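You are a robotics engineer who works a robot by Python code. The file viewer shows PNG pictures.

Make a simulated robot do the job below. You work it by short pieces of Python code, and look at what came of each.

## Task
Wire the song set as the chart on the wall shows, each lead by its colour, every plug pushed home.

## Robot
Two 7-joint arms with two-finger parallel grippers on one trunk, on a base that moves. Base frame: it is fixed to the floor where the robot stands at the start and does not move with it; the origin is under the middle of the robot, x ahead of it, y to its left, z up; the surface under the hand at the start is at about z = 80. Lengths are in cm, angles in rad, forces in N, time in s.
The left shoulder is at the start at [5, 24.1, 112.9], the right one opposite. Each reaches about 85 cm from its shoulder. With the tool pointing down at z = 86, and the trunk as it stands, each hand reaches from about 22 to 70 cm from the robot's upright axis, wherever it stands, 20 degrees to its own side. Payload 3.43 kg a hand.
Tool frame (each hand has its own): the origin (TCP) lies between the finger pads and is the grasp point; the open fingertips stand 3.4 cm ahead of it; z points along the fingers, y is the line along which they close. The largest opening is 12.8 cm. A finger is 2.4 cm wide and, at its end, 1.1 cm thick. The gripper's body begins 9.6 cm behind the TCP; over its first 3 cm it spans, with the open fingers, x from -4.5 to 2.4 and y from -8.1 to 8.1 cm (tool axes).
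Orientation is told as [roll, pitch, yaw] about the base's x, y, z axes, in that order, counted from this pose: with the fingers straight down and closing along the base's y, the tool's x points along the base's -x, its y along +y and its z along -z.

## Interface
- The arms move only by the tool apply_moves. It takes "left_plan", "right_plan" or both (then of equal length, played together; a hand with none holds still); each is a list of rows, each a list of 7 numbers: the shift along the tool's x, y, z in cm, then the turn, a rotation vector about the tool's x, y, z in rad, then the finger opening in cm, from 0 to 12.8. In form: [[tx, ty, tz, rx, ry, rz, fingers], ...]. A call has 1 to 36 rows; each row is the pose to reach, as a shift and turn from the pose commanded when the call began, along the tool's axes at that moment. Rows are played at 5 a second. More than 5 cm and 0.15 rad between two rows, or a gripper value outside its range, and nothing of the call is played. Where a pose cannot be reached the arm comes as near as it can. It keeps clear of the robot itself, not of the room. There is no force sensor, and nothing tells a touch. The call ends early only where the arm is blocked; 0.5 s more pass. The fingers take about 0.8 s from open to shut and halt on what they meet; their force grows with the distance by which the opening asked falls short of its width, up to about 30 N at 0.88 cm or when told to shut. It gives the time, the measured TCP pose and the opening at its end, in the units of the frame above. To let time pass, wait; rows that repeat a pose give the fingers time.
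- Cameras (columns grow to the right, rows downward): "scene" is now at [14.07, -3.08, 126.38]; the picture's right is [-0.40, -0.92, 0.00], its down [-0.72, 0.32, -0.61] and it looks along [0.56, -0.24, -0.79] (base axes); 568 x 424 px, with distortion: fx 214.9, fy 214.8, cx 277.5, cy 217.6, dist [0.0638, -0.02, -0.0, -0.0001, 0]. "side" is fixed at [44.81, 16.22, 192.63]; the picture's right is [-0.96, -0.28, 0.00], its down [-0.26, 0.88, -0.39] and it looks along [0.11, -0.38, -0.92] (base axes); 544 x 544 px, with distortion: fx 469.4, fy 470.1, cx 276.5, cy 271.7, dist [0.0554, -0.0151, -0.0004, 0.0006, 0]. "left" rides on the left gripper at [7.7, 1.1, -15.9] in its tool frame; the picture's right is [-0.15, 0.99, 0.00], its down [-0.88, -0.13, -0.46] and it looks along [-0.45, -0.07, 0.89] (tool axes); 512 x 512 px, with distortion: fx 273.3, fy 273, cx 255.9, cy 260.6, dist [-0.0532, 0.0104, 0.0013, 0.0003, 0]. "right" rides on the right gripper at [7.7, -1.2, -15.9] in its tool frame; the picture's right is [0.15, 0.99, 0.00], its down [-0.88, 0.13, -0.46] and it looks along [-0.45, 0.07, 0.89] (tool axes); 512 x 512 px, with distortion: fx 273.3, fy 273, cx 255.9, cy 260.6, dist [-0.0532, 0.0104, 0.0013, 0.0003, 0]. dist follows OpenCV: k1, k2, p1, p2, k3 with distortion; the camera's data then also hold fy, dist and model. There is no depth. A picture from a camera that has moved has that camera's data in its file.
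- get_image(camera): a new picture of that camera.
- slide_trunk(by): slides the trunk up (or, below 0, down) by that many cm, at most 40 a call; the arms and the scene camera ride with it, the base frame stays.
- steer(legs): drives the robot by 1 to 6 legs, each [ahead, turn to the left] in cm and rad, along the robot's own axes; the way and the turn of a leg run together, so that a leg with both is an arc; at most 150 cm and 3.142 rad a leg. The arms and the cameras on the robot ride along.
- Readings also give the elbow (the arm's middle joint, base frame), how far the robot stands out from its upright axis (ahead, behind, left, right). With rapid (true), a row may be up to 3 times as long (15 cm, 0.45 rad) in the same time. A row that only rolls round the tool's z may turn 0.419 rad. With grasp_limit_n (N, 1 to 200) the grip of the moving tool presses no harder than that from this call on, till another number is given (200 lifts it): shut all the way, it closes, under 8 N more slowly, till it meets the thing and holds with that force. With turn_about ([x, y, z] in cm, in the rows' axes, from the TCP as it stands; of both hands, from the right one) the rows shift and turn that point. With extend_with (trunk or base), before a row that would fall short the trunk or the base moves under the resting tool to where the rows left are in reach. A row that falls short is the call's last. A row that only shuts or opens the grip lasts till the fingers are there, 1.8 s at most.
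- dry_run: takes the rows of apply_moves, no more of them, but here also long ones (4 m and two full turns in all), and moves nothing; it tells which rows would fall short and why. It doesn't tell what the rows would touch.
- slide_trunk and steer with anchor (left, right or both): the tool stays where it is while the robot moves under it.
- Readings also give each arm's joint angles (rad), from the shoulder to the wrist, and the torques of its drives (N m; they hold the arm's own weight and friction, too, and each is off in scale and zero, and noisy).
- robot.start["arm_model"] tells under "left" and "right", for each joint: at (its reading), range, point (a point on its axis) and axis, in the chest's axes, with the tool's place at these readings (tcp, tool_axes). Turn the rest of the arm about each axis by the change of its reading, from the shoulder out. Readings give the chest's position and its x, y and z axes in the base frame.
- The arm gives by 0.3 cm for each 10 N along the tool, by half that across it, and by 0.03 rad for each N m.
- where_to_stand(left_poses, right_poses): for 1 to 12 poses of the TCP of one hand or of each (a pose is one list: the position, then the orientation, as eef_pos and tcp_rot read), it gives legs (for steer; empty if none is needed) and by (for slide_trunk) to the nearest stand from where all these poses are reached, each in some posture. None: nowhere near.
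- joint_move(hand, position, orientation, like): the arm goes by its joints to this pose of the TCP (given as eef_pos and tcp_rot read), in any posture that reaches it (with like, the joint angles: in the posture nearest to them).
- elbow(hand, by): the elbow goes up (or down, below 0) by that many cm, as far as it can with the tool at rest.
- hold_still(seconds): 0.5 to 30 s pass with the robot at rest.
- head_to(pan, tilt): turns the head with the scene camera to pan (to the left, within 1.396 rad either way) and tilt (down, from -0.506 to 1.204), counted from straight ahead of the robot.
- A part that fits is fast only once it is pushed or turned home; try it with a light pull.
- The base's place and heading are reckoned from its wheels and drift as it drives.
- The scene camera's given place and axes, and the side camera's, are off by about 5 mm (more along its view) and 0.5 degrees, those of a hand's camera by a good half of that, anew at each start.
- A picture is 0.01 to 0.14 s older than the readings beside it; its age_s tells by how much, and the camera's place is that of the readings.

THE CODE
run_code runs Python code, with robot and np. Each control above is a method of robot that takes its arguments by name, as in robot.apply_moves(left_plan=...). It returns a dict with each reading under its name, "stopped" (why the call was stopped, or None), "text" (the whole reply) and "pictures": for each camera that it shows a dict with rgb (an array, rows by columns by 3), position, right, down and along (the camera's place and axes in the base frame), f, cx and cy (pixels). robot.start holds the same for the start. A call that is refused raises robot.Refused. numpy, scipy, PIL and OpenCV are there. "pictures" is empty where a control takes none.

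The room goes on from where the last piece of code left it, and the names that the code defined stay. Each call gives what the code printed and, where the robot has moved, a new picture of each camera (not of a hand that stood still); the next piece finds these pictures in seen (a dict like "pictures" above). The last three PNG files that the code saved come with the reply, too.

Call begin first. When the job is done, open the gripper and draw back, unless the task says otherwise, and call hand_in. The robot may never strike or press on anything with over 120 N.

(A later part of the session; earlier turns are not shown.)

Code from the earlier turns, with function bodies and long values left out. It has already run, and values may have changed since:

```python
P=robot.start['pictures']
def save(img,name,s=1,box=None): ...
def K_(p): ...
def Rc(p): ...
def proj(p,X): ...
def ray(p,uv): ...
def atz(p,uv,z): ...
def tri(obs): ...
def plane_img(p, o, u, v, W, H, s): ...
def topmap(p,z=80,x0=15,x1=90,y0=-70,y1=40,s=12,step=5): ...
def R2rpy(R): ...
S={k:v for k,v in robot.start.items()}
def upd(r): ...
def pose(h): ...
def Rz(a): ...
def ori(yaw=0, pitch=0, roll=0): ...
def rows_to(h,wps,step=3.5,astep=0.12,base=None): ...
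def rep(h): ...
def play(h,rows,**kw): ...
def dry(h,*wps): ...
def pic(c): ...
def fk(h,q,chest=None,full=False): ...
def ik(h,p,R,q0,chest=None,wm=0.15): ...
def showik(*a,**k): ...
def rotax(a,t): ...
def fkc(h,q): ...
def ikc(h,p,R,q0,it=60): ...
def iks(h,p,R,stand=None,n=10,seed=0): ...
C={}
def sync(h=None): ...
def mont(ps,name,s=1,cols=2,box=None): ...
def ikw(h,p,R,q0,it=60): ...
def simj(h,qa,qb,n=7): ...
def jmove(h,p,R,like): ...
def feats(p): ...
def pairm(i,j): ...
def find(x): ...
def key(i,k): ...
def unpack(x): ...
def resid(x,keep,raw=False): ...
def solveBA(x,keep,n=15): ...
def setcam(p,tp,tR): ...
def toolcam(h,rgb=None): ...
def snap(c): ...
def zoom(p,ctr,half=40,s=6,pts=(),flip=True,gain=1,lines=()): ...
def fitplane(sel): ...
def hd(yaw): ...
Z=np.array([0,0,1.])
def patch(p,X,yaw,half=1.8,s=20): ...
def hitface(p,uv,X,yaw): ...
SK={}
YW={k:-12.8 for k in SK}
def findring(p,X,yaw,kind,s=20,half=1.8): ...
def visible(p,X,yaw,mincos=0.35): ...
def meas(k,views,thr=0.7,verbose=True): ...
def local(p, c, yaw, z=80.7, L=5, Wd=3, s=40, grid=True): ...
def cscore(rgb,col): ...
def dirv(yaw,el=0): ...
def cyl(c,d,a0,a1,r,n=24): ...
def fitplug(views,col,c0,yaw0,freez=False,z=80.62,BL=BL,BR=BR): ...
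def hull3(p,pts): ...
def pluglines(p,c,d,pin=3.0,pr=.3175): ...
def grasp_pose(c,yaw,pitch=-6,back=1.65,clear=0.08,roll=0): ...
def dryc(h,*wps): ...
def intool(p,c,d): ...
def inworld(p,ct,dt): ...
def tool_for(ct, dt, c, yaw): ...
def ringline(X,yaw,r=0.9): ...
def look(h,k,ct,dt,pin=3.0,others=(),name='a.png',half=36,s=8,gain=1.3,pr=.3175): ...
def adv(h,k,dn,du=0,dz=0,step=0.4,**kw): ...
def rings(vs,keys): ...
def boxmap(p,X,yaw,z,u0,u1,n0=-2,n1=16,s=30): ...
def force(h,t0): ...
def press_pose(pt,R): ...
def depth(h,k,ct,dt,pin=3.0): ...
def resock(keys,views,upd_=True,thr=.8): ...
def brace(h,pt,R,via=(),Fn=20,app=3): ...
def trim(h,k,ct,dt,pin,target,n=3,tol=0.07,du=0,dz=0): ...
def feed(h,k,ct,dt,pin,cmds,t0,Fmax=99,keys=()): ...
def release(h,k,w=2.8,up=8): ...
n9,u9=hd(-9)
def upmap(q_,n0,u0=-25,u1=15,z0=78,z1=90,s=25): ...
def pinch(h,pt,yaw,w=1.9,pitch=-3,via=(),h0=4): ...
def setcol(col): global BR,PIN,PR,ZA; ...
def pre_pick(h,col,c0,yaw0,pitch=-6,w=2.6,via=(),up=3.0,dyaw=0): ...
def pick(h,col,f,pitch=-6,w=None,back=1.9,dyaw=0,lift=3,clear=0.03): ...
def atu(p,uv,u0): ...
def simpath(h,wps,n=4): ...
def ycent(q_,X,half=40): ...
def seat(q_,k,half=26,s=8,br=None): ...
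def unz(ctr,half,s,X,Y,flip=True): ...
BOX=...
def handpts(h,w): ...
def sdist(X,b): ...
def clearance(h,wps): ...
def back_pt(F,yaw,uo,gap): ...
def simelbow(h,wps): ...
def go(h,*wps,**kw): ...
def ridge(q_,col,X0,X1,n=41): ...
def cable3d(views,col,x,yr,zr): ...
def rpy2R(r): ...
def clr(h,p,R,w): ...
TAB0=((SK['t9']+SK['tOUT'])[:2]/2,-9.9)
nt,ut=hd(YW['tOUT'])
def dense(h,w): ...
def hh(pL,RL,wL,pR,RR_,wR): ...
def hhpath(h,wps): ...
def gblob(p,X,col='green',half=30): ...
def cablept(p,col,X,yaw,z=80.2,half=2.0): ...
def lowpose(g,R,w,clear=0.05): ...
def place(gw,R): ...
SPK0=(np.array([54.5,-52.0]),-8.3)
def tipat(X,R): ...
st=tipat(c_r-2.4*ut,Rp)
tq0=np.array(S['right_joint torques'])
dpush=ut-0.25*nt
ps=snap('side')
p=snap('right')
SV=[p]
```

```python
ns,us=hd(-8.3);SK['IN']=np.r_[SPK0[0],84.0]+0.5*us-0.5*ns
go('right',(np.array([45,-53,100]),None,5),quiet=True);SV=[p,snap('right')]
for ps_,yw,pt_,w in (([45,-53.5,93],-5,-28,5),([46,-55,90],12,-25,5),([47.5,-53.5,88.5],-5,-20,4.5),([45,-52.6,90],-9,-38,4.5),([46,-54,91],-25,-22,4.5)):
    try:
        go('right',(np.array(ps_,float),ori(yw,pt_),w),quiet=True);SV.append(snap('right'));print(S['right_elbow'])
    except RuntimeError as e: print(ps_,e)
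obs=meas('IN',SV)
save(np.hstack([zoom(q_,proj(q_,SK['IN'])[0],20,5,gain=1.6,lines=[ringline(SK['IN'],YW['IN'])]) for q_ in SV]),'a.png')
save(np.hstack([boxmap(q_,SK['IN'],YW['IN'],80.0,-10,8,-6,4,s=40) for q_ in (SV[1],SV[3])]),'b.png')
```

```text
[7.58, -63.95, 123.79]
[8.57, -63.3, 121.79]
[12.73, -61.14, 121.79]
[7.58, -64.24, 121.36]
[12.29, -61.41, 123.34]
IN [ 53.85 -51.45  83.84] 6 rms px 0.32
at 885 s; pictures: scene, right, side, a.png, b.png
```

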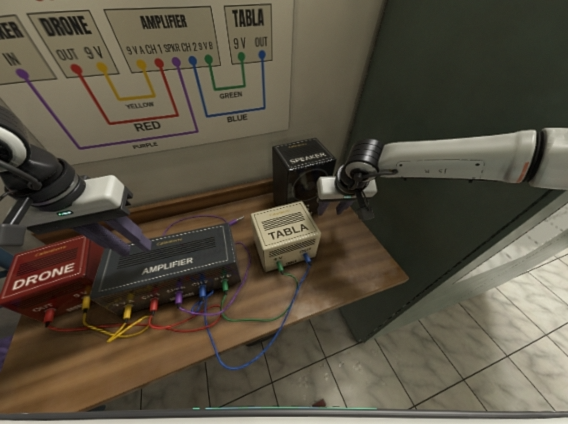

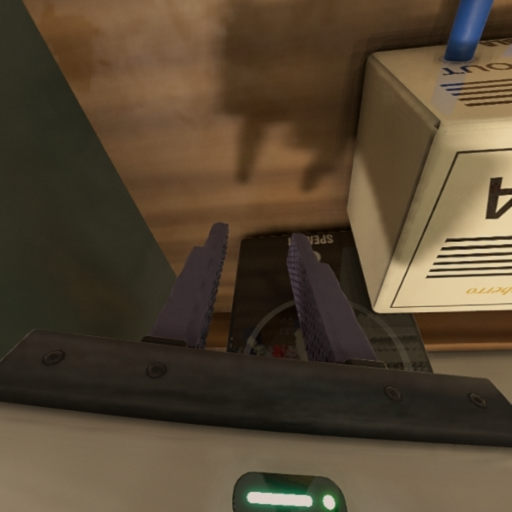

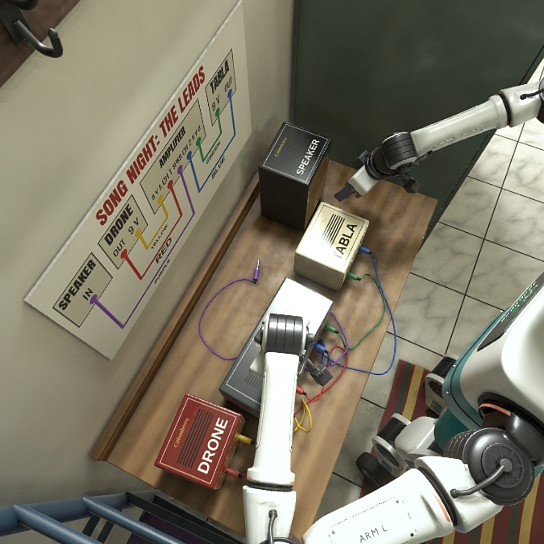

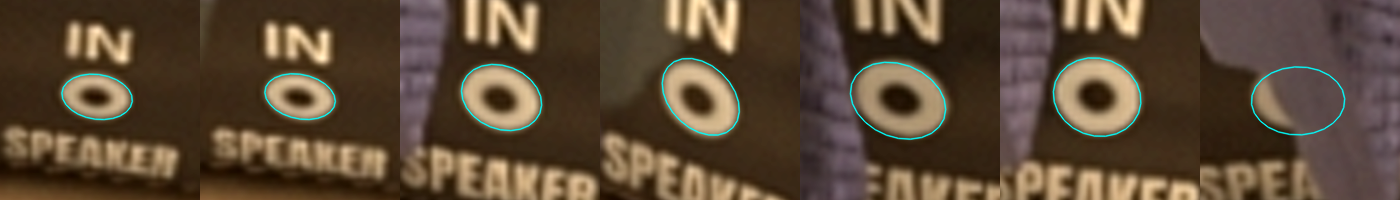

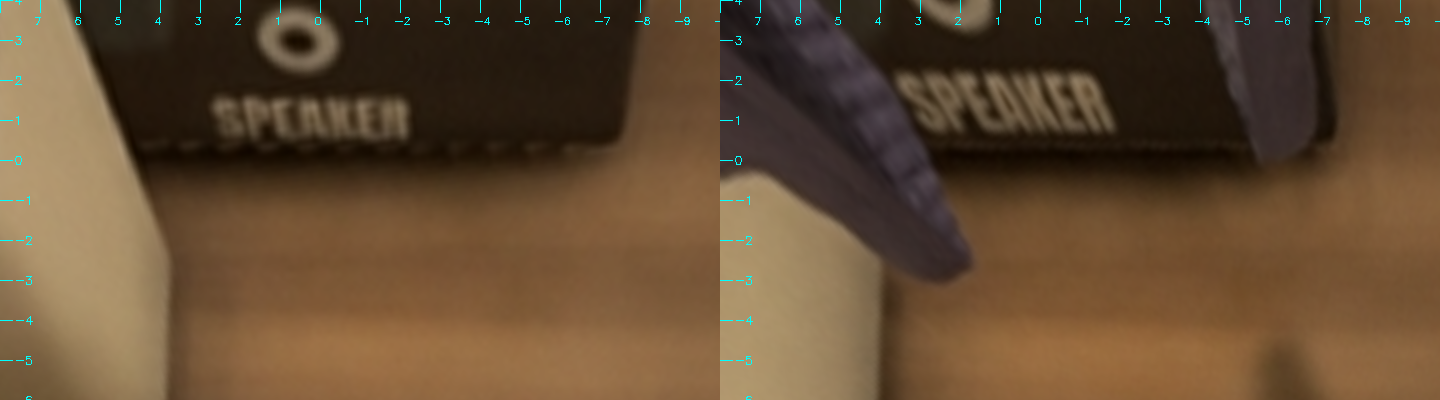

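```python
YW['IN']=-8.8;ns,us=hd(-8.8);SPK0=(SK['IN'][:2].copy(),-8.8);BOX['spk']=[SK['IN'][:2].copy(),-8.8,15.4,13.1,80,101.8]
Rp=ori(-8.8,-22,0);corner=np.array([-1.2,0,3.4])
def cornerat(X,R): return np.array(X)-R@corner,R
X0=np.r_[SK['IN'][:2],82.6]
st=cornerat(X0-1.0*ns,Rp);en=cornerat(X0+4.3*ns,Rp);print(st[0],clr('right',*st,2.0),dryc('right',(st[0]-2*ns+[0,-1,3],Rp,2.0),st,en))
go('right',(None,None,2.0),quiet=True)
go('right',(st[0]-2*ns+[0,-1,3],Rp,2.0),st,step=1.2,minc=.4)
tq0=np.array(S['right_joint torques'])
for i in range(9):
    go('right',(C['right'][0]+0.6*ns,None),step=.3,check=False,quiet=True);F=force('right',tq0)
    print(np.round([(C['right'][0]-st[0])@ns-1,(pose('right')[0]-st[0])@ns-1,(pose('right')[0]-st[0])@us],2),'F n,u,z',np.round([F@ns,F@us,F[2]],1))
    if F@ns>24: break
ps=snap('side')
save(np.hstack([boxmap(q_,SPK0[0],SPK0[1],101.5,-10,10,-3,19,s=24) for q_ in(ps,P['side'])]),'a.png')
```

```text
[ 50.5084 -50.9358  85.3029] {'tabla': 0.8, 'spk': 1.0, 'table': np.float64(1.7)} every row is in reach
right pos [ 50.42 -50.97  85.22] rpy [ -0.17 -21.77  -9.22] w 1.99 q [ 1.49  0.38 -1.96  1.28 -1.79  0.84 -2.43] elb [15.92, -58.3, 118.98] t 888.8
[-0.4  -0.45 -0.1 ] F n,u,z [-0.8 -0.   1.1]
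[ 0.2  -0.06 -0.24] F n,u,z [ 2.9 -0.1  2.3]
[ 0.8  -0.07 -0.24] F n,u,z [11.7 -0.2  2.2]
[ 1.4   0.61 -0.1 ] F n,u,z [12.8 -0.9  2.1]
[2.   1.29 0.01] F n,u,z [12.  -0.5  2.1]
[ 2.6   1.8  -0.21] F n,u,z [11.9 -0.4  1.8]
[ 3.2   2.32 -0.05] F n,u,z [12.4 -0.4  2. ]
[ 3.8   3.06 -0.06] F n,u,z [11.2 -0.2  2.9]
[ 4.4   3.25 -0.27] F n,u,z [21.1 -0.7  2.3]
at 897 s; pictures: scene, right, side, a.png
```

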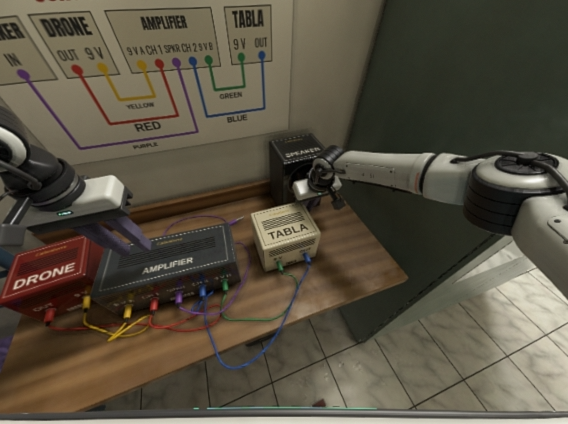

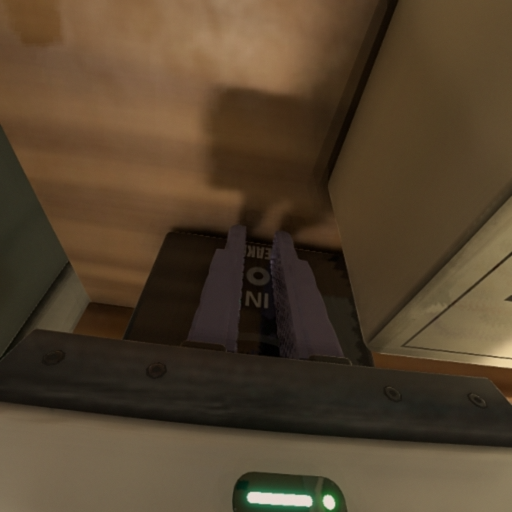

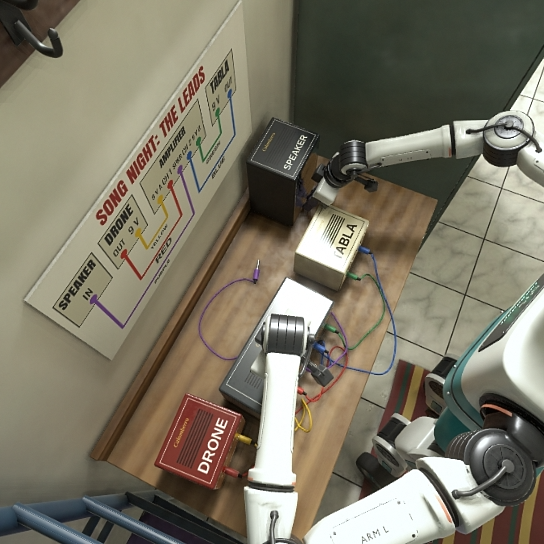

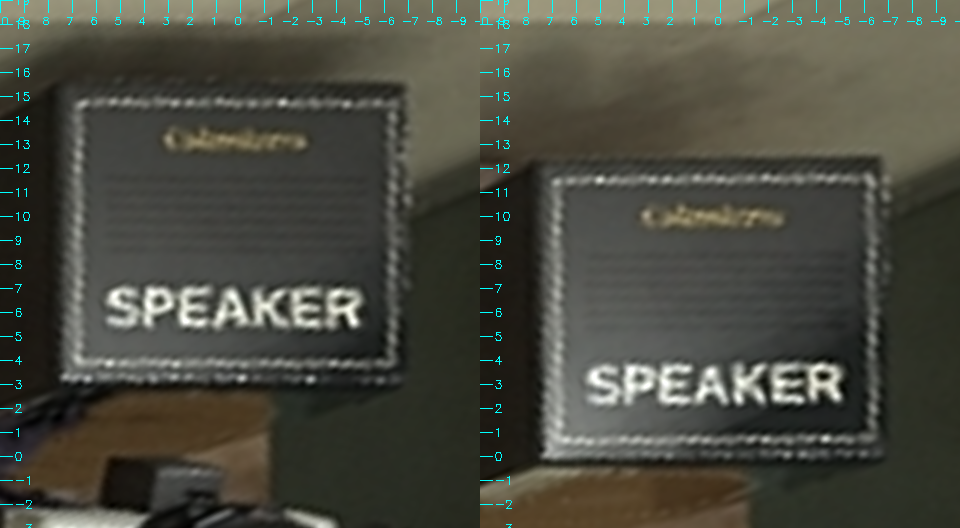

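```python
go('right',(C['right'][0]-3.5*ns,None),(C['right'][0]-5.5*ns+[0,-1.5,3],None),step=.8,check=False,quiet=True)
SK['IN']=SK['IN']+3.17*ns;BOX['spk'][0]=SK['IN'][:2].copy()
SV=[]
for ps_,yw,pt_,w in (([50,-53.6,88.5],-6,-20,4.0),([48.5,-55.5,90],12,-25,4.5),([47.5,-53,90],-9,-38,4.0),([48,-53.3,94],-9,-20,4.5),([48,-52.6,100],-9,-12,4.5)):
    try:
        go('right',(np.array(ps_,float),ori(yw,pt_),w),quiet=True);SV.append(snap('right'))
    except RuntimeError as e: print(ps_,e)
obs=meas('IN',SV)
save(np.hstack([zoom(q_,proj(q_,SK['IN'])[0],20,5,gain=1.6,lines=[ringline(SK['IN'],YW['IN'])]) for q_ in SV]),'a.png')
save(np.hstack([boxmap(q_,SK['IN'],YW['IN'],80.0,-10,8,-8,4,s=40) for q_ in (SV[-2],SV[-1])]),'b.png')
```

```text
DRY: right hand would fall short: row 2 (row 2: joint 7 at its end (1 is at the shoulder); short by 0.4 cm and 0.052 rad; another posture of the arm reaches the last pose; with extend_with the robot looks for a place from which the rows are in reach)
[48.5, -55.5, 90] out of reach
IN [ 56.98 -51.96  83.94] 4 rms px 0.26
at 904 s; pictures: scene, right, side, a.png, b.png
```

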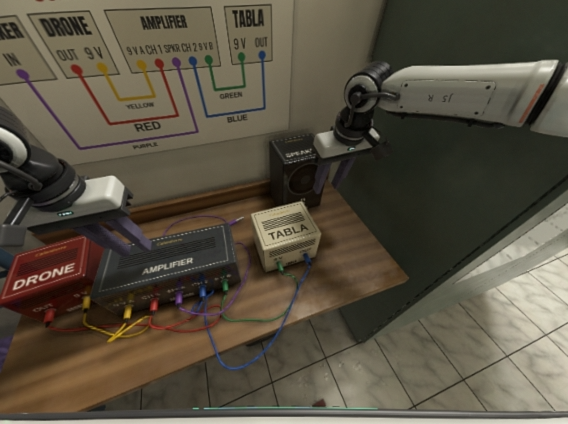

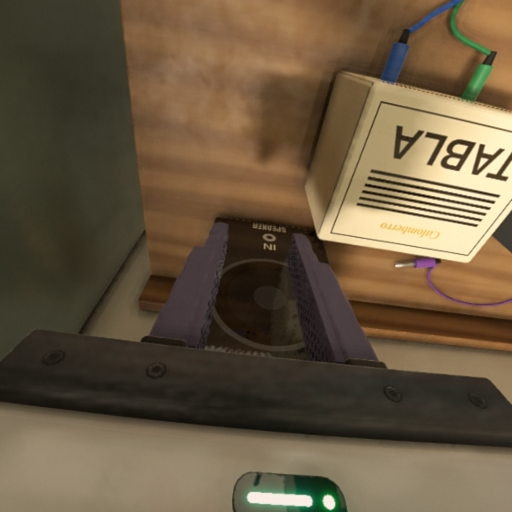

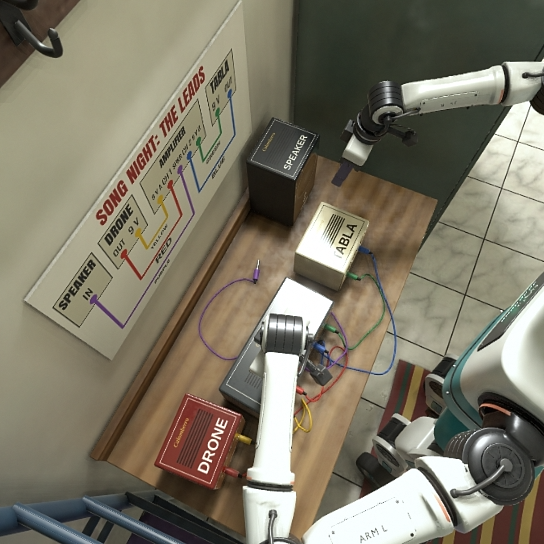

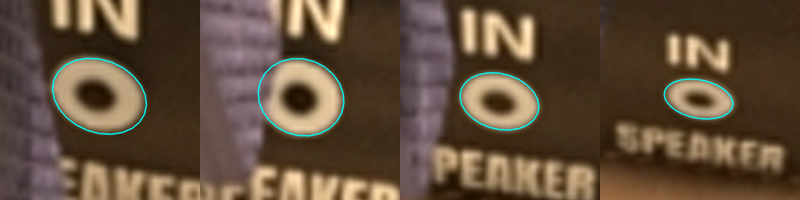

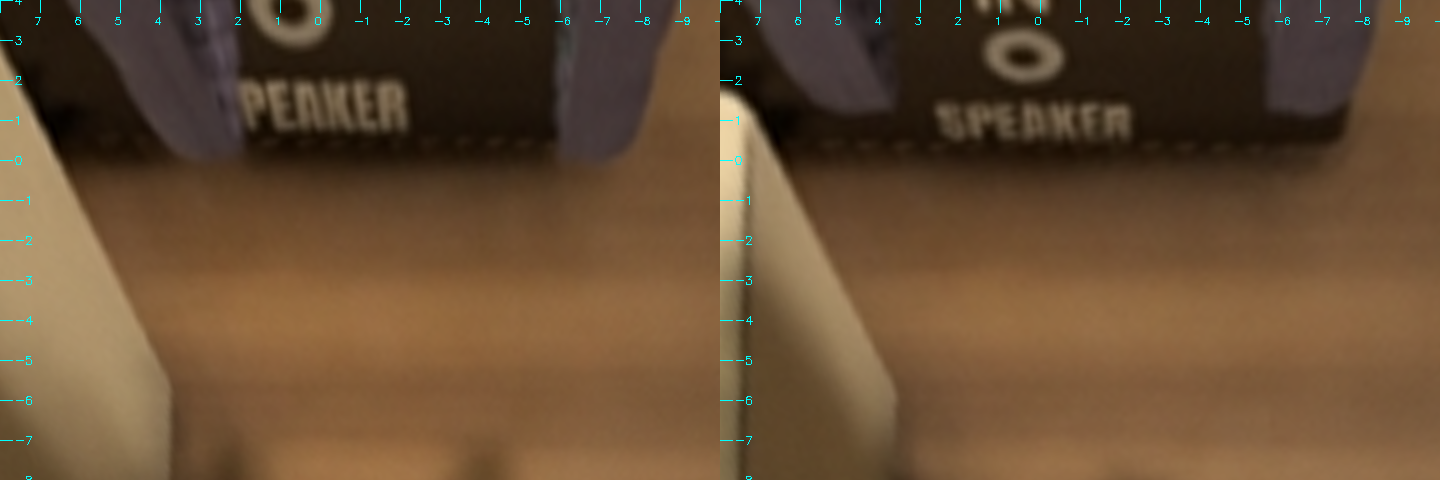

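```python
YW['IN']=-9.0;ns,us=hd(-9);BOX['spk']=[SK['IN'][:2].copy(),-9,15.4,13.1,80,101.8]
go('right',(np.array([47,-40,102]),ori(-40,-12),2.5),(np.array([50,-31,101]),ori(-75,-15),2.5),quiet=True)
r=upd(robot.steer(legs=[[0,0.36]],anchor='both'));sync()
go('left',(np.array([61,0,100]),ori(-10,-14,0),3),quiet=True)
r=upd(robot.steer(legs=[[6.5,0]]));sync();print(r['stopped'],S['robot x, y, heading'],S['left_elbow'])
setcol('purple');p_,R_=grasp_pose([63.75,-29.9],-83,-19)
via=[(np.array([62.5,-27.5,96]),ori(-83,-19),2.5)]
print(clr('right',p_,R_,2.5),hhpath('right',via+[(p_,R_,2.5)]),dryc('right',*via,(p_,R_,2.5)))
```

```text
None [8.21, -13.34, -0.15] [44.39, 24.81, 122.21]
{'amp': 0.43, 'tabla': 3.73, 'table': np.float64(0.08)} 3.1 every row is in reach
at 914 s; pictures: scene, right, left, side
```

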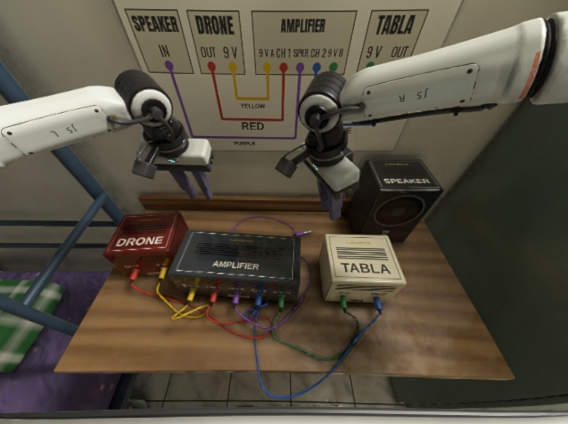

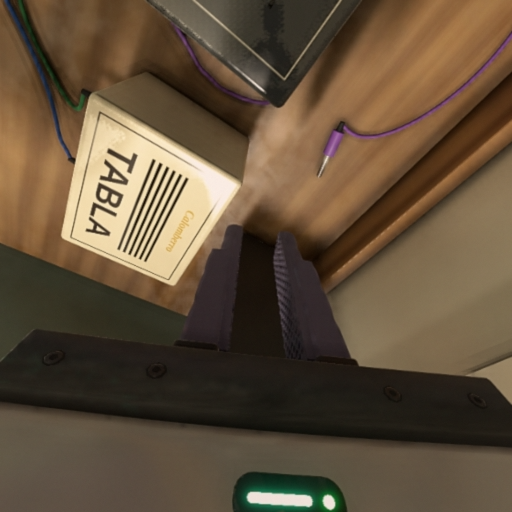

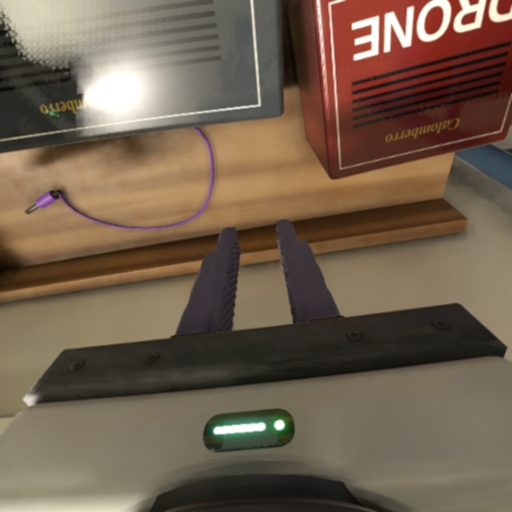

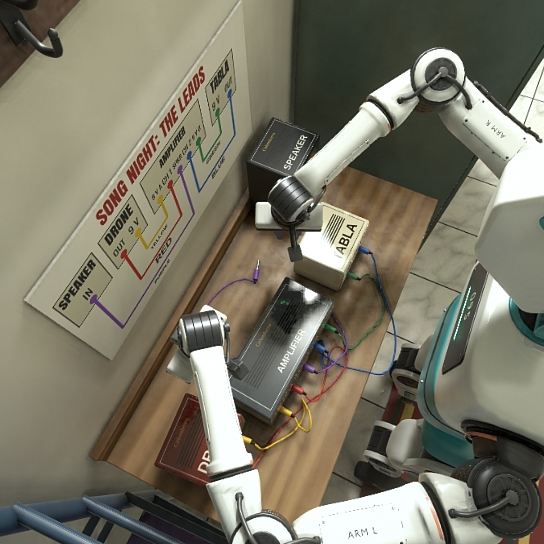

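```python
p_,R_=grasp_pose([63.75,-29.9],-88,-18,clear=0);print(clr('right',p_,R_,2.5))
f,p=pre_pick('right','purple',[63.75,-29.9],-83,pitch=-18,w=2.6,via=[(np.array([62.8,-27.5,96]),ori(-88,-18),2.6)],dyaw=-5)
save(zoom(p,proj(p,f[0])[0],42,7,lines=pluglines(p,f[0],dirv(f[1]),PIN,PR)),'b.png')
if f[2]<0.22 and np.linalg.norm(f[0][:2]-[63.75,-29.9])<0.8:
    ct,dt=pick('right','purple',f,-18,back=1.7,clear=0,dyaw=-4)
```

```text
{'amp': 0.45, 'table': np.float64(0.0)}
fit (array([ 63.6323, -29.7875,  80.73  ]), np.float64(-82.19988181549664), np.float64(0.26), 1)
at 917 s; pictures: scene, right, side, b.png
```

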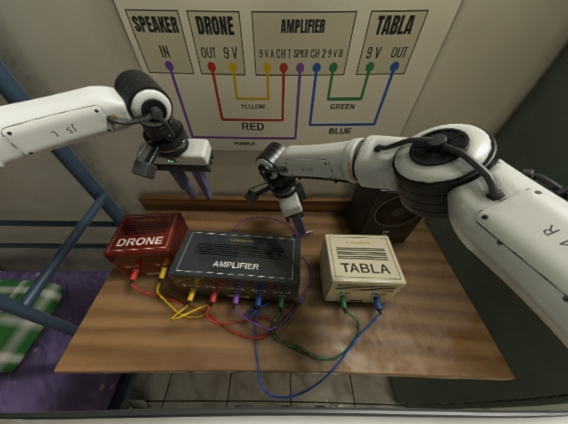

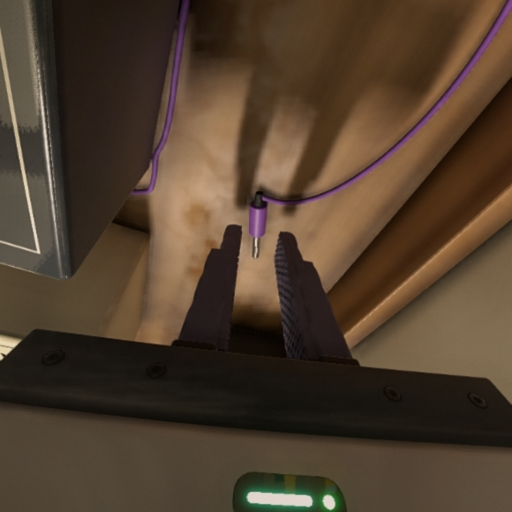

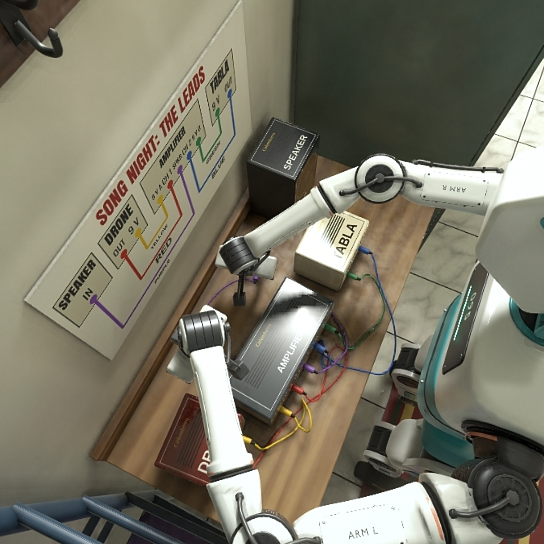

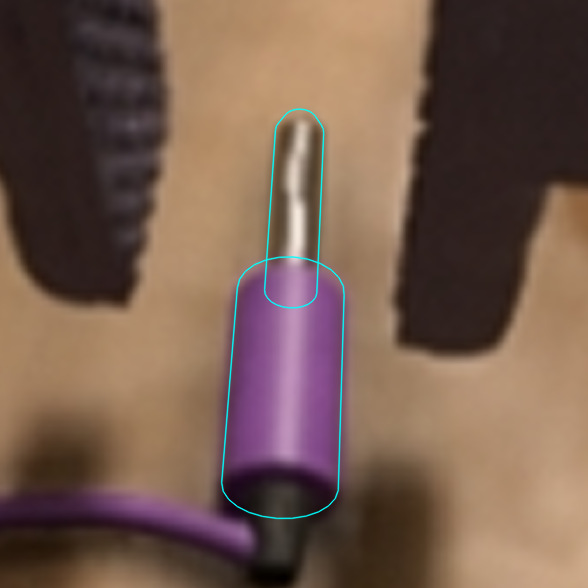

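```python
ct,dt=pick('right','purple',f,-18,back=1.62,clear=0,dyaw=-4)
```

```text
right pos [ 63.32 -27.32  86.83] rpy [  0.11 -17.99 -86.23] w 1.24 q [ 1.56 -0.11 -2.14  0.85 -1.44  1.35 -0.82] elb [41.14, -36.97, 120.91] t 920.8
in hand [-1.6313 -0.0138  3.6163] [-0.9511 -0.0012  0.309 ] tcp z -0.019120698096429578
at 921 s; pictures: scene, right, side, a.png
```

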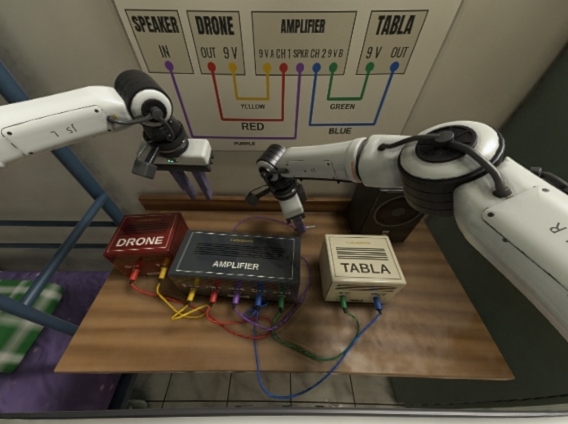

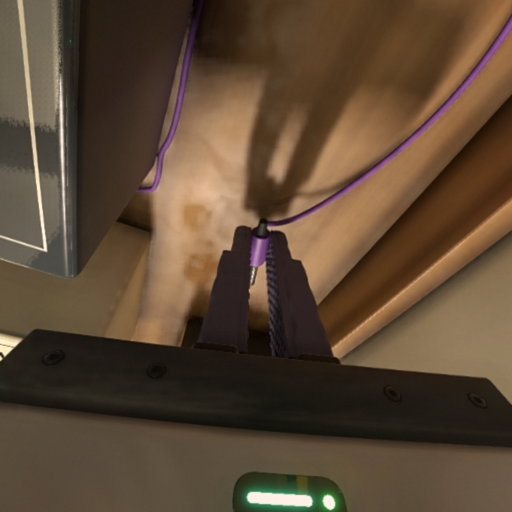

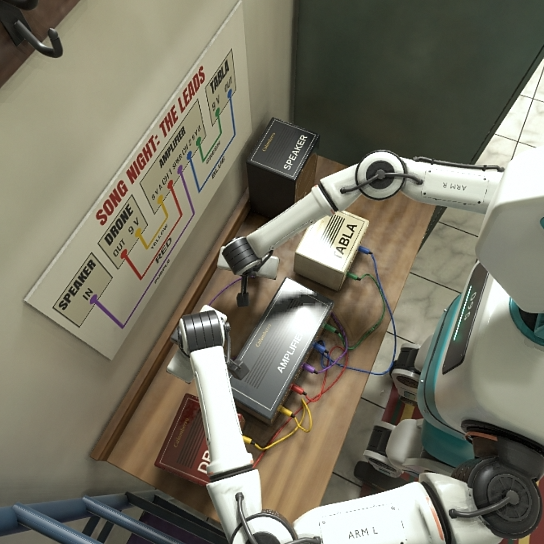

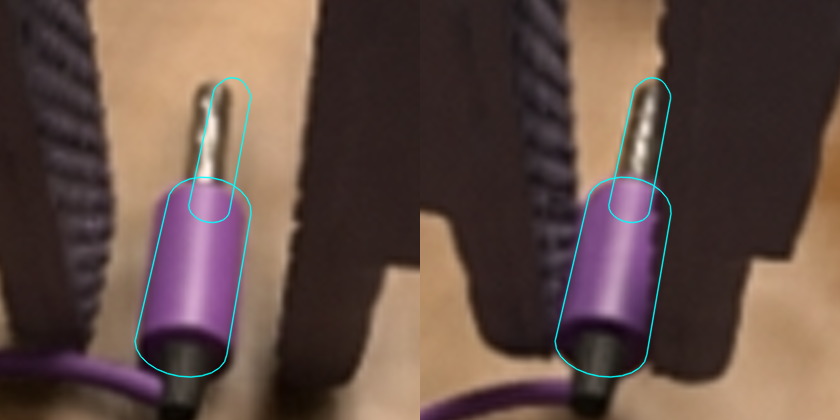

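```python
go('right',(np.array([63,-28,92]),None),(np.array([62.5,-30,99]),ori(-45,-18)),step=1.3,quiet=True)
r=upd(robot.steer(legs=[[-6,0]]));sync();print(r['stopped'],S['robot x, y, heading'],S['left_elbow'])
go('right',(np.array([54,-28,99.5]),ori(-9,-18)),step=1.5,quiet=True)
for yw in(-70,-60,-50,-40):
    via=[(np.array([52,-6,102]),ori(yw+15,-14),7),(np.array([50.5,-13,102]),ori(yw,-16),7)]
    t_=dryc('left',*via);d=hhpath('left',via);print(yw,d,t_[:80])
    if t_.startswith('every') and d>1: go('left',*via);break
pr_=snap('right');pl=snap('left');c,d=inworld(pr_,ct,dt)
save(np.hstack([zoom(q_,proj(q_,c)[0],44,7,lines=pluglines(q_,c,d,PIN,PR),gain=1.2) for q_ in(pr_,pl)]),'a.png')
```

```text
None [2.37, -12.09, -0.151] [38.5, 25.49, 122.57]
-70 3.7 every row is in reach
left pos [ 50.28 -12.82 102.01] rpy [  0.   -15.99 -70.07] w 7.01 q [ 1.54  0.58 -1.47  1.8  -1.62  1.38 -3.  ] elb [40.2, 22.53, 122.17] t 929.4
at 929 s; pictures: scene, right, left, side, a.png
```

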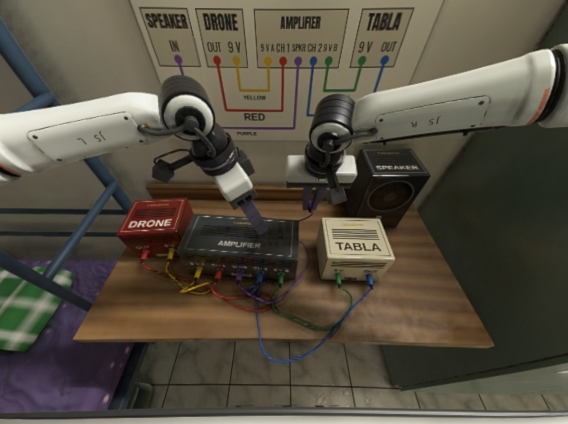

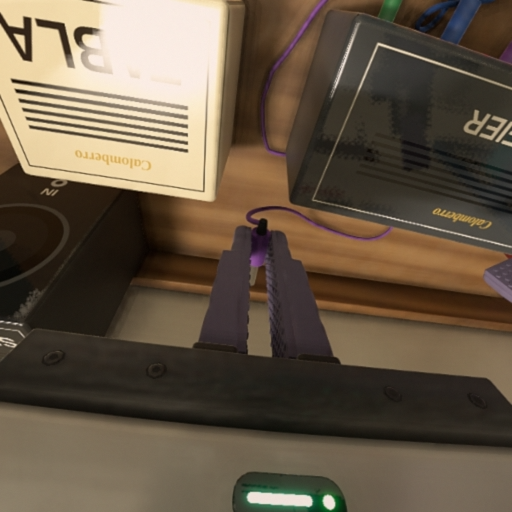

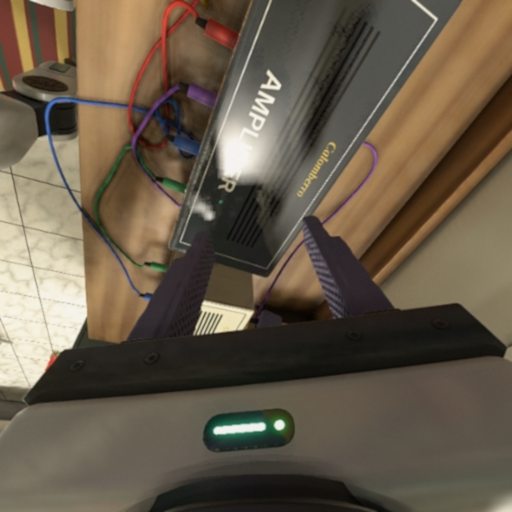

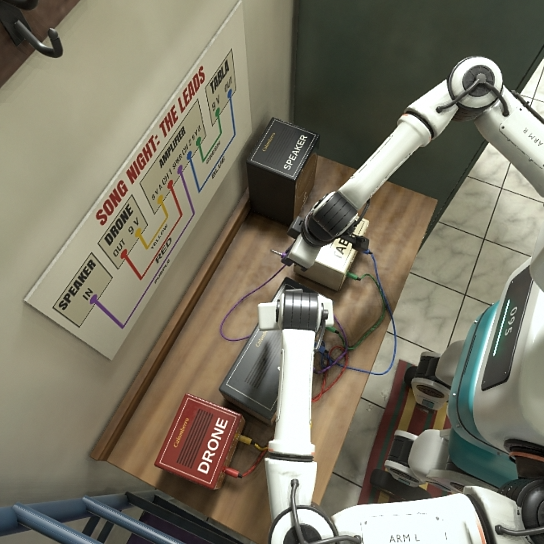

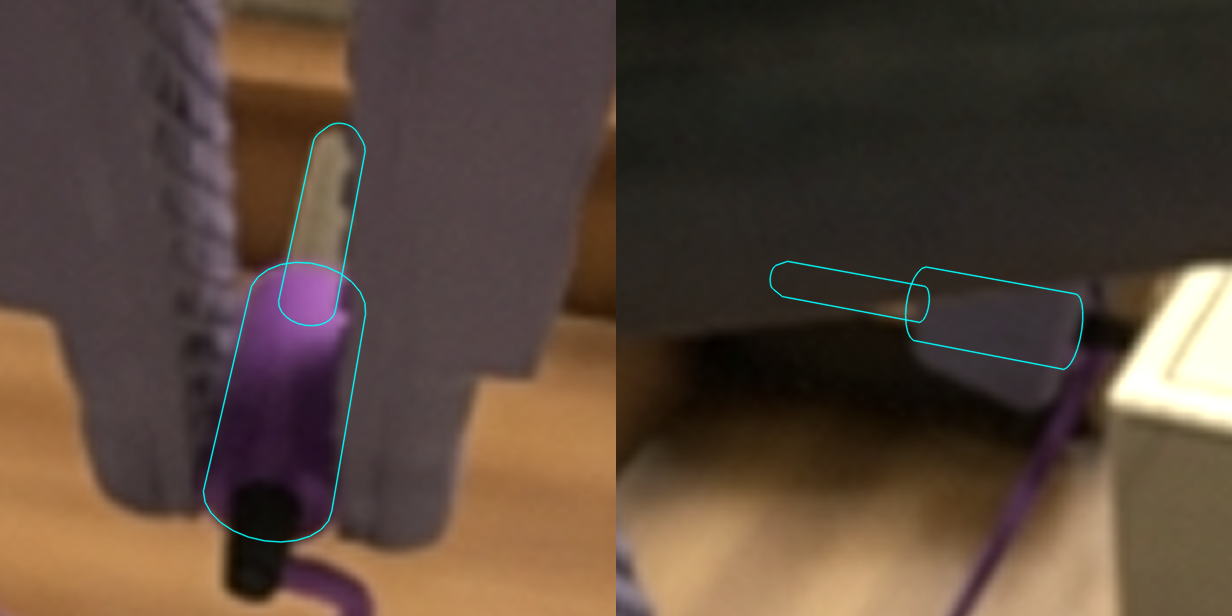

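```python
via=[(np.array([51,-14,104]),ori(-70,-28),7)];print(hhpath('left',via))
go('left',*via)
pr_=snap('right');pl=snap('left');c,d=inworld(pr_,ct,dt)
save(np.hstack([zoom(pl,proj(pl,c)[0],36,9,lines=L,gain=1.5) for L in(pluglines(pl,c,d,PIN,PR),())]),'a.png')
```

```text
3.9
left pos [ 50.9  -14.01 104.06] rpy [  0.23 -27.79 -70.02] w 7.01 q [ 1.49  0.68 -1.41  1.9  -1.66  1.22 -3.  ] elb [38.54, 24.89, 121.19] t 930.5
at 930 s; pictures: scene, left, side, a.png
```

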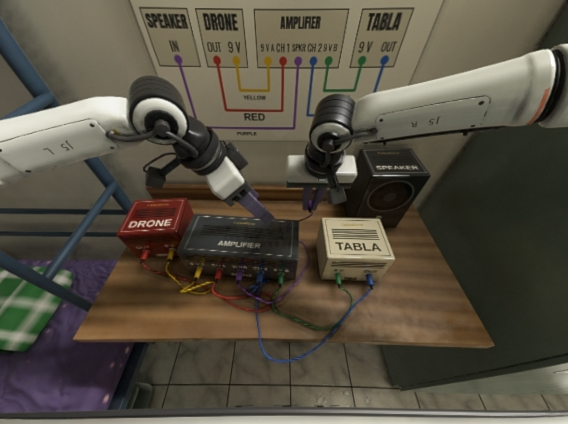

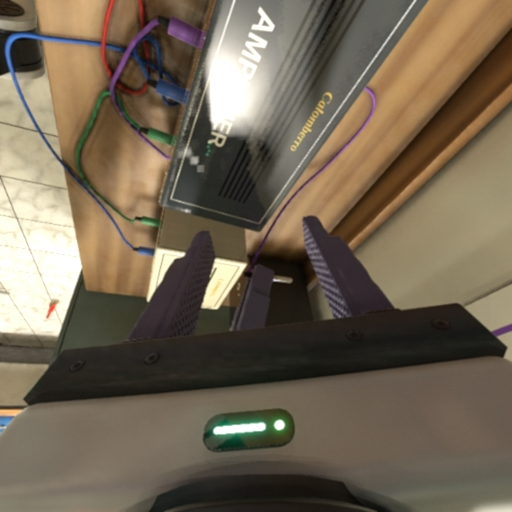

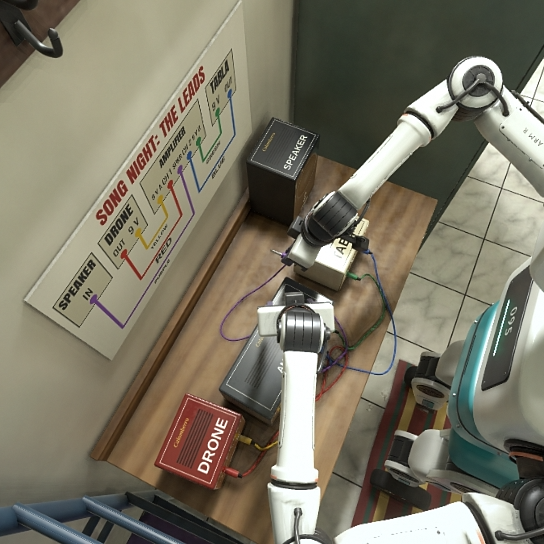

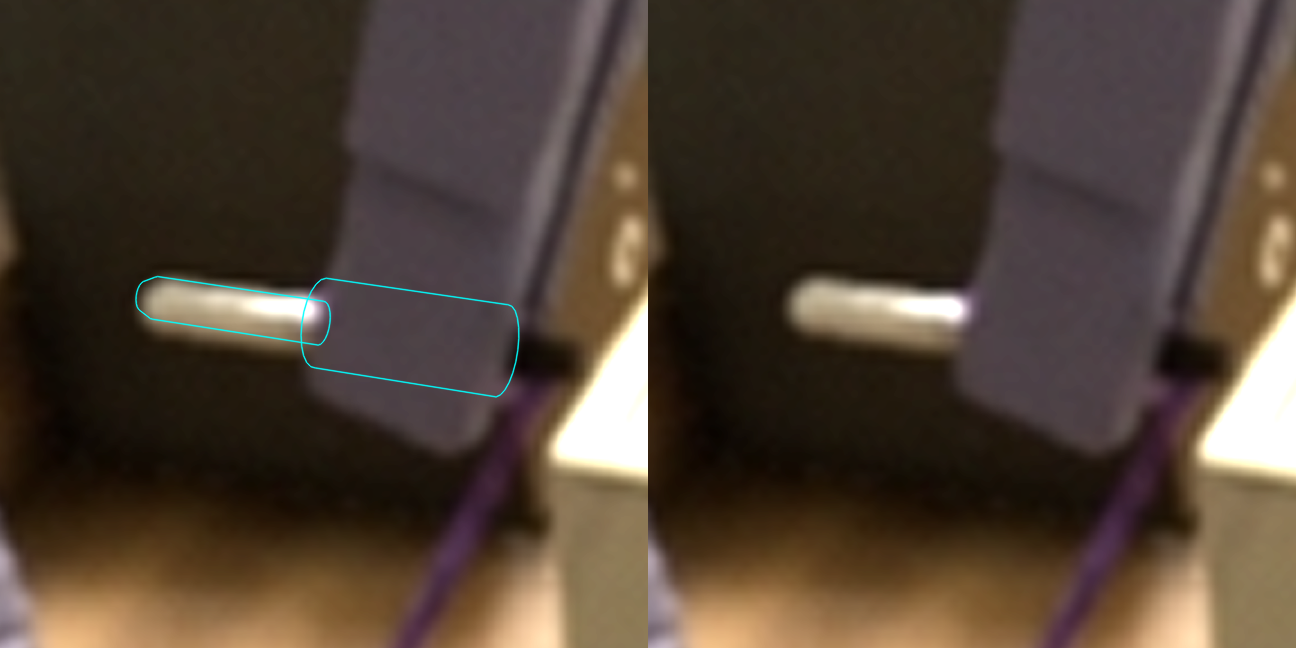

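```python
ct=np.array([-1.58,0,3.68])
go('left',(np.array([51,-5,101]),ori(-15,-6,-5),3),quiet=True)
def nu(n,u,z): return n*n9+u*u9+z*Z
wa=[(nu(59.5,-21,99),ori(-50,-18)),(nu(61,-27,98),ori(-95,-18)),(nu(60.7,-36,97),ori(-99,-18))]
print(dryc('right',*wa),{k:round(v,1) for k,v in clearance('right',wa).items() if v<6})
go('right',*wa,step=1.2)
r=upd(robot.steer(legs=[[0,-0.27]],anchor='both'));sync();print(r['stopped'],S['robot x, y, heading'],S['left_elbow'],S['right_elbow'])
wb=[(nu(60.6,-46,96.8),ori(-99,-18)),(nu(59.3,-46.5,96.8),ori(-70,-18)),(nu(57.5,-46.5,96.5),ori(-40,-18)),(nu(56.8,-46,95),ori(-12,-18))]
E=simelbow('right',wb);print([round(sdist(E[:,0],BOX[k]).min(),1) for k in('cab','spk')],dryc('right',*wb),{k:round(v,1) for k,v in clearance('right',wb).items() if v<6})
```

```text
every row is in reach {'amp': np.float64(4.4), 'tabla': np.float64(1.4), 'spk': np.float64(1.1)}
right pos [ 54.34 -44.96  97.  ] rpy [ -0.06 -17.88 -98.66] w 1.24 q [ 1.84  0.4  -2.16  1.26 -1.4   1.42 -0.79] elb [30.64, -51.55, 129.33] t 937.5
None [2.39, -12.21, -0.41] [41.43, 26.99, 122.21] [27.24, -45.25, 125.6]
[np.float64(9.2), np.float64(39.0)] every row is in reach {'tabla': np.float64(1.3), 'spk': np.float64(1.0)}
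at 941 s; pictures: scene, right, left, side
```

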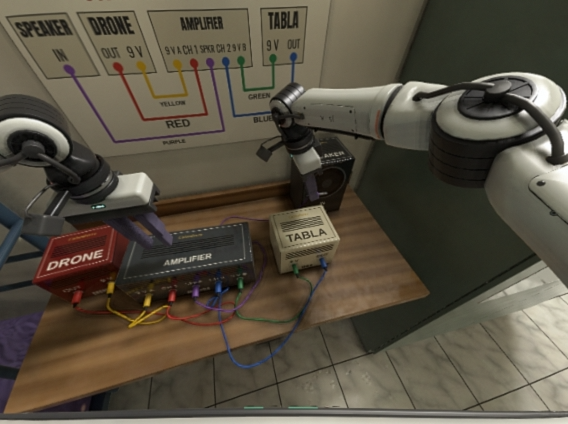

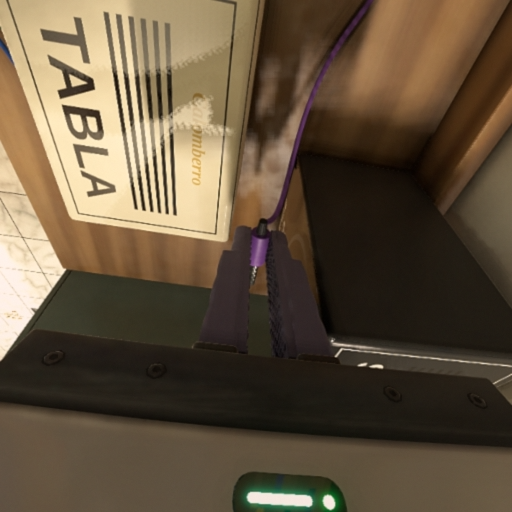

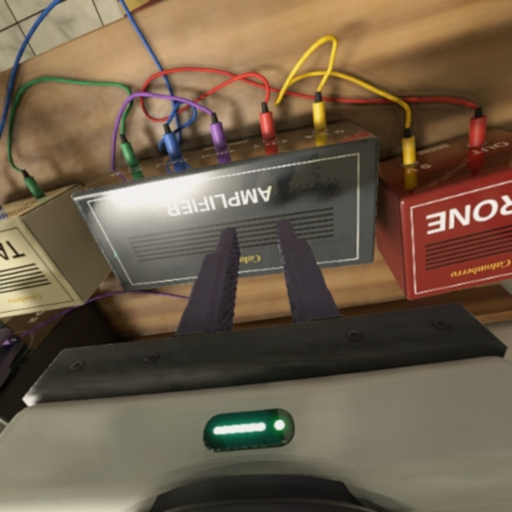

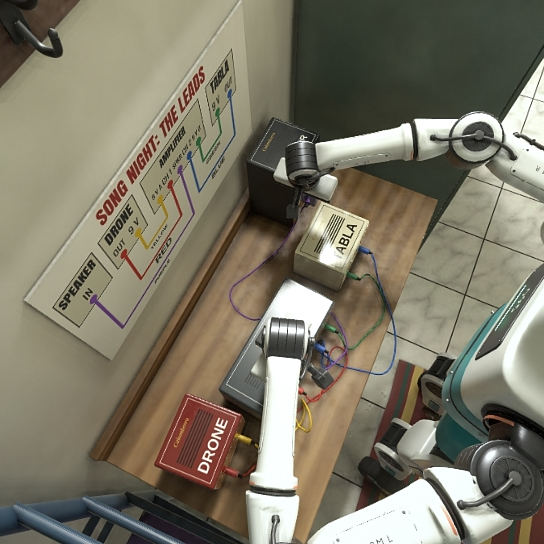

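```python
pp,RR=tool_for(ct,dt,SK['IN']-(PIN+1.3)*ns,YW['IN']);print(pp,pp@n9,pp@u9,clr('right',pp,RR,1.3),clr('right',pp+4.4*ns,RR,2.4))
go('right',*wb,step=1.2)
wc=[(pp+[0,0,3]-2.5*us,RR),(pp-1.0*us,RR),(pp,RR)]
go('right',*wc,step=1.0,hold=2)
p=trim('right','IN',ct,dt,PIN,-0.9)
vs=look('right','IN',ct,dt,PIN,pr=PR,half=44,s=7,gain=1.7)
```

```text
[ 50.1298 -50.8783  86.9515] 57.47170819771617 -42.40990373274968 {'tabla': 1.15, 'table': np.float64(3.35)} {'tabla': 0.75, 'spk': 0.35, 'table': np.float64(3.35)}
right pos [ 48.89 -54.16  94.92] rpy [ -0.11 -18.05 -11.92] w 1.24 q [ 1.77  0.61 -2.05  1.5  -1.58  0.98 -2.44] elb [14.79, -61.58, 127.28] t 946.1
right pos [ 50.12 -50.68  87.02] rpy [ -0.34 -18.11  -9.11] w 1.24 q [ 1.62  0.49 -2.1   1.41 -1.68  0.84 -2.38] elb [18.16, -59.57, 123.17] t 948.9
trim [-0.89  0.02 -0.01] -0.9
tip-socket n,u,z [-0.89  0.02 -0.01] axis u,z deg [-0.2  0.1]
at 950 s; pictures: scene, right, side, a.png
```

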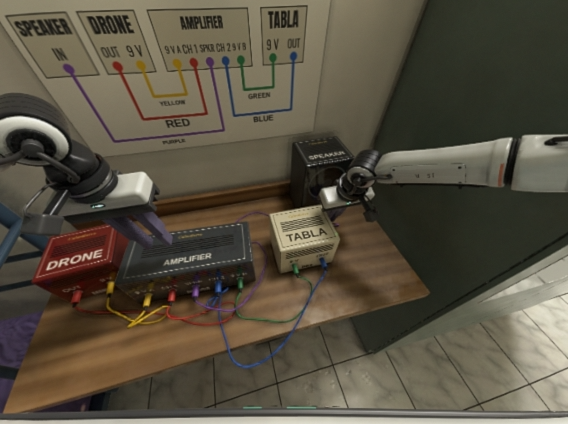

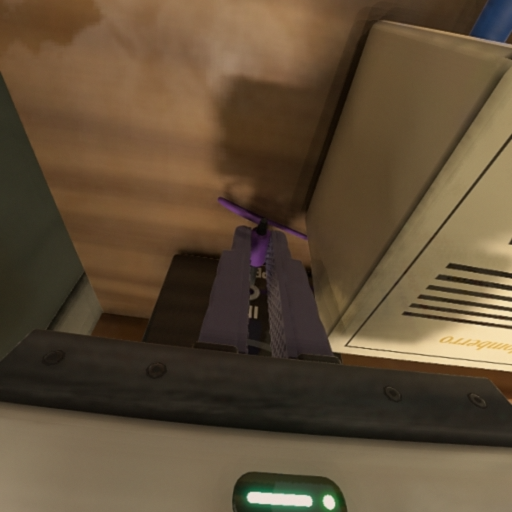

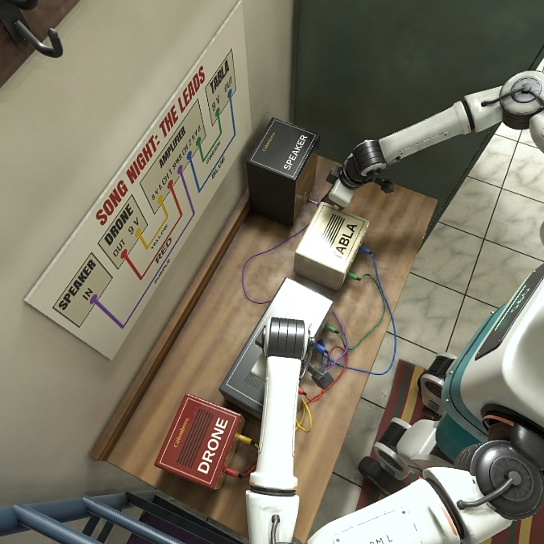

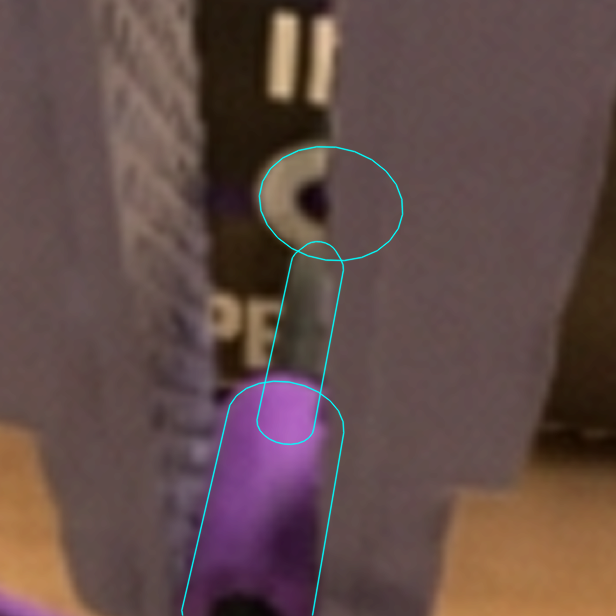

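```python
p=trim('right','IN',ct,dt,PIN,-0.35,n=3,du=0.03,dz=0.0)
tq0=np.array(S['right_joint torques'])
ok=feed('right','IN',ct,dt,PIN,[0.15,0.5,0.9,1.3],tq0,Fmax=5.5)
vs=look('right','IN',ct,dt,PIN,pr=PR,half=36,s=8,gain=1.8)
```

```text
trim [-0.38  0.03 -0.05] -0.35
cmd 0.15 at [ 0.16  0.09 -0.07] Fn 0.6 Fu 0.2 Fz -0.6 box []
cmd 0.50 at [0.54 0.03 0.06] Fn 0.1 Fu 0.8 Fz -0.6 box []
cmd 0.90 at [0.83 0.09 0.08] Fn 0.2 Fu 0.5 Fz -0.7 box []
cmd 1.30 at [ 1.04 -0.05 -0.02] Fn 1.6 Fu 1.2 Fz 0.5 box []
tip-socket n,u,z [ 1.04 -0.05 -0.02] axis u,z deg [-0.1 -0. ]
at 954 s; pictures: scene, right, side, a.png
```

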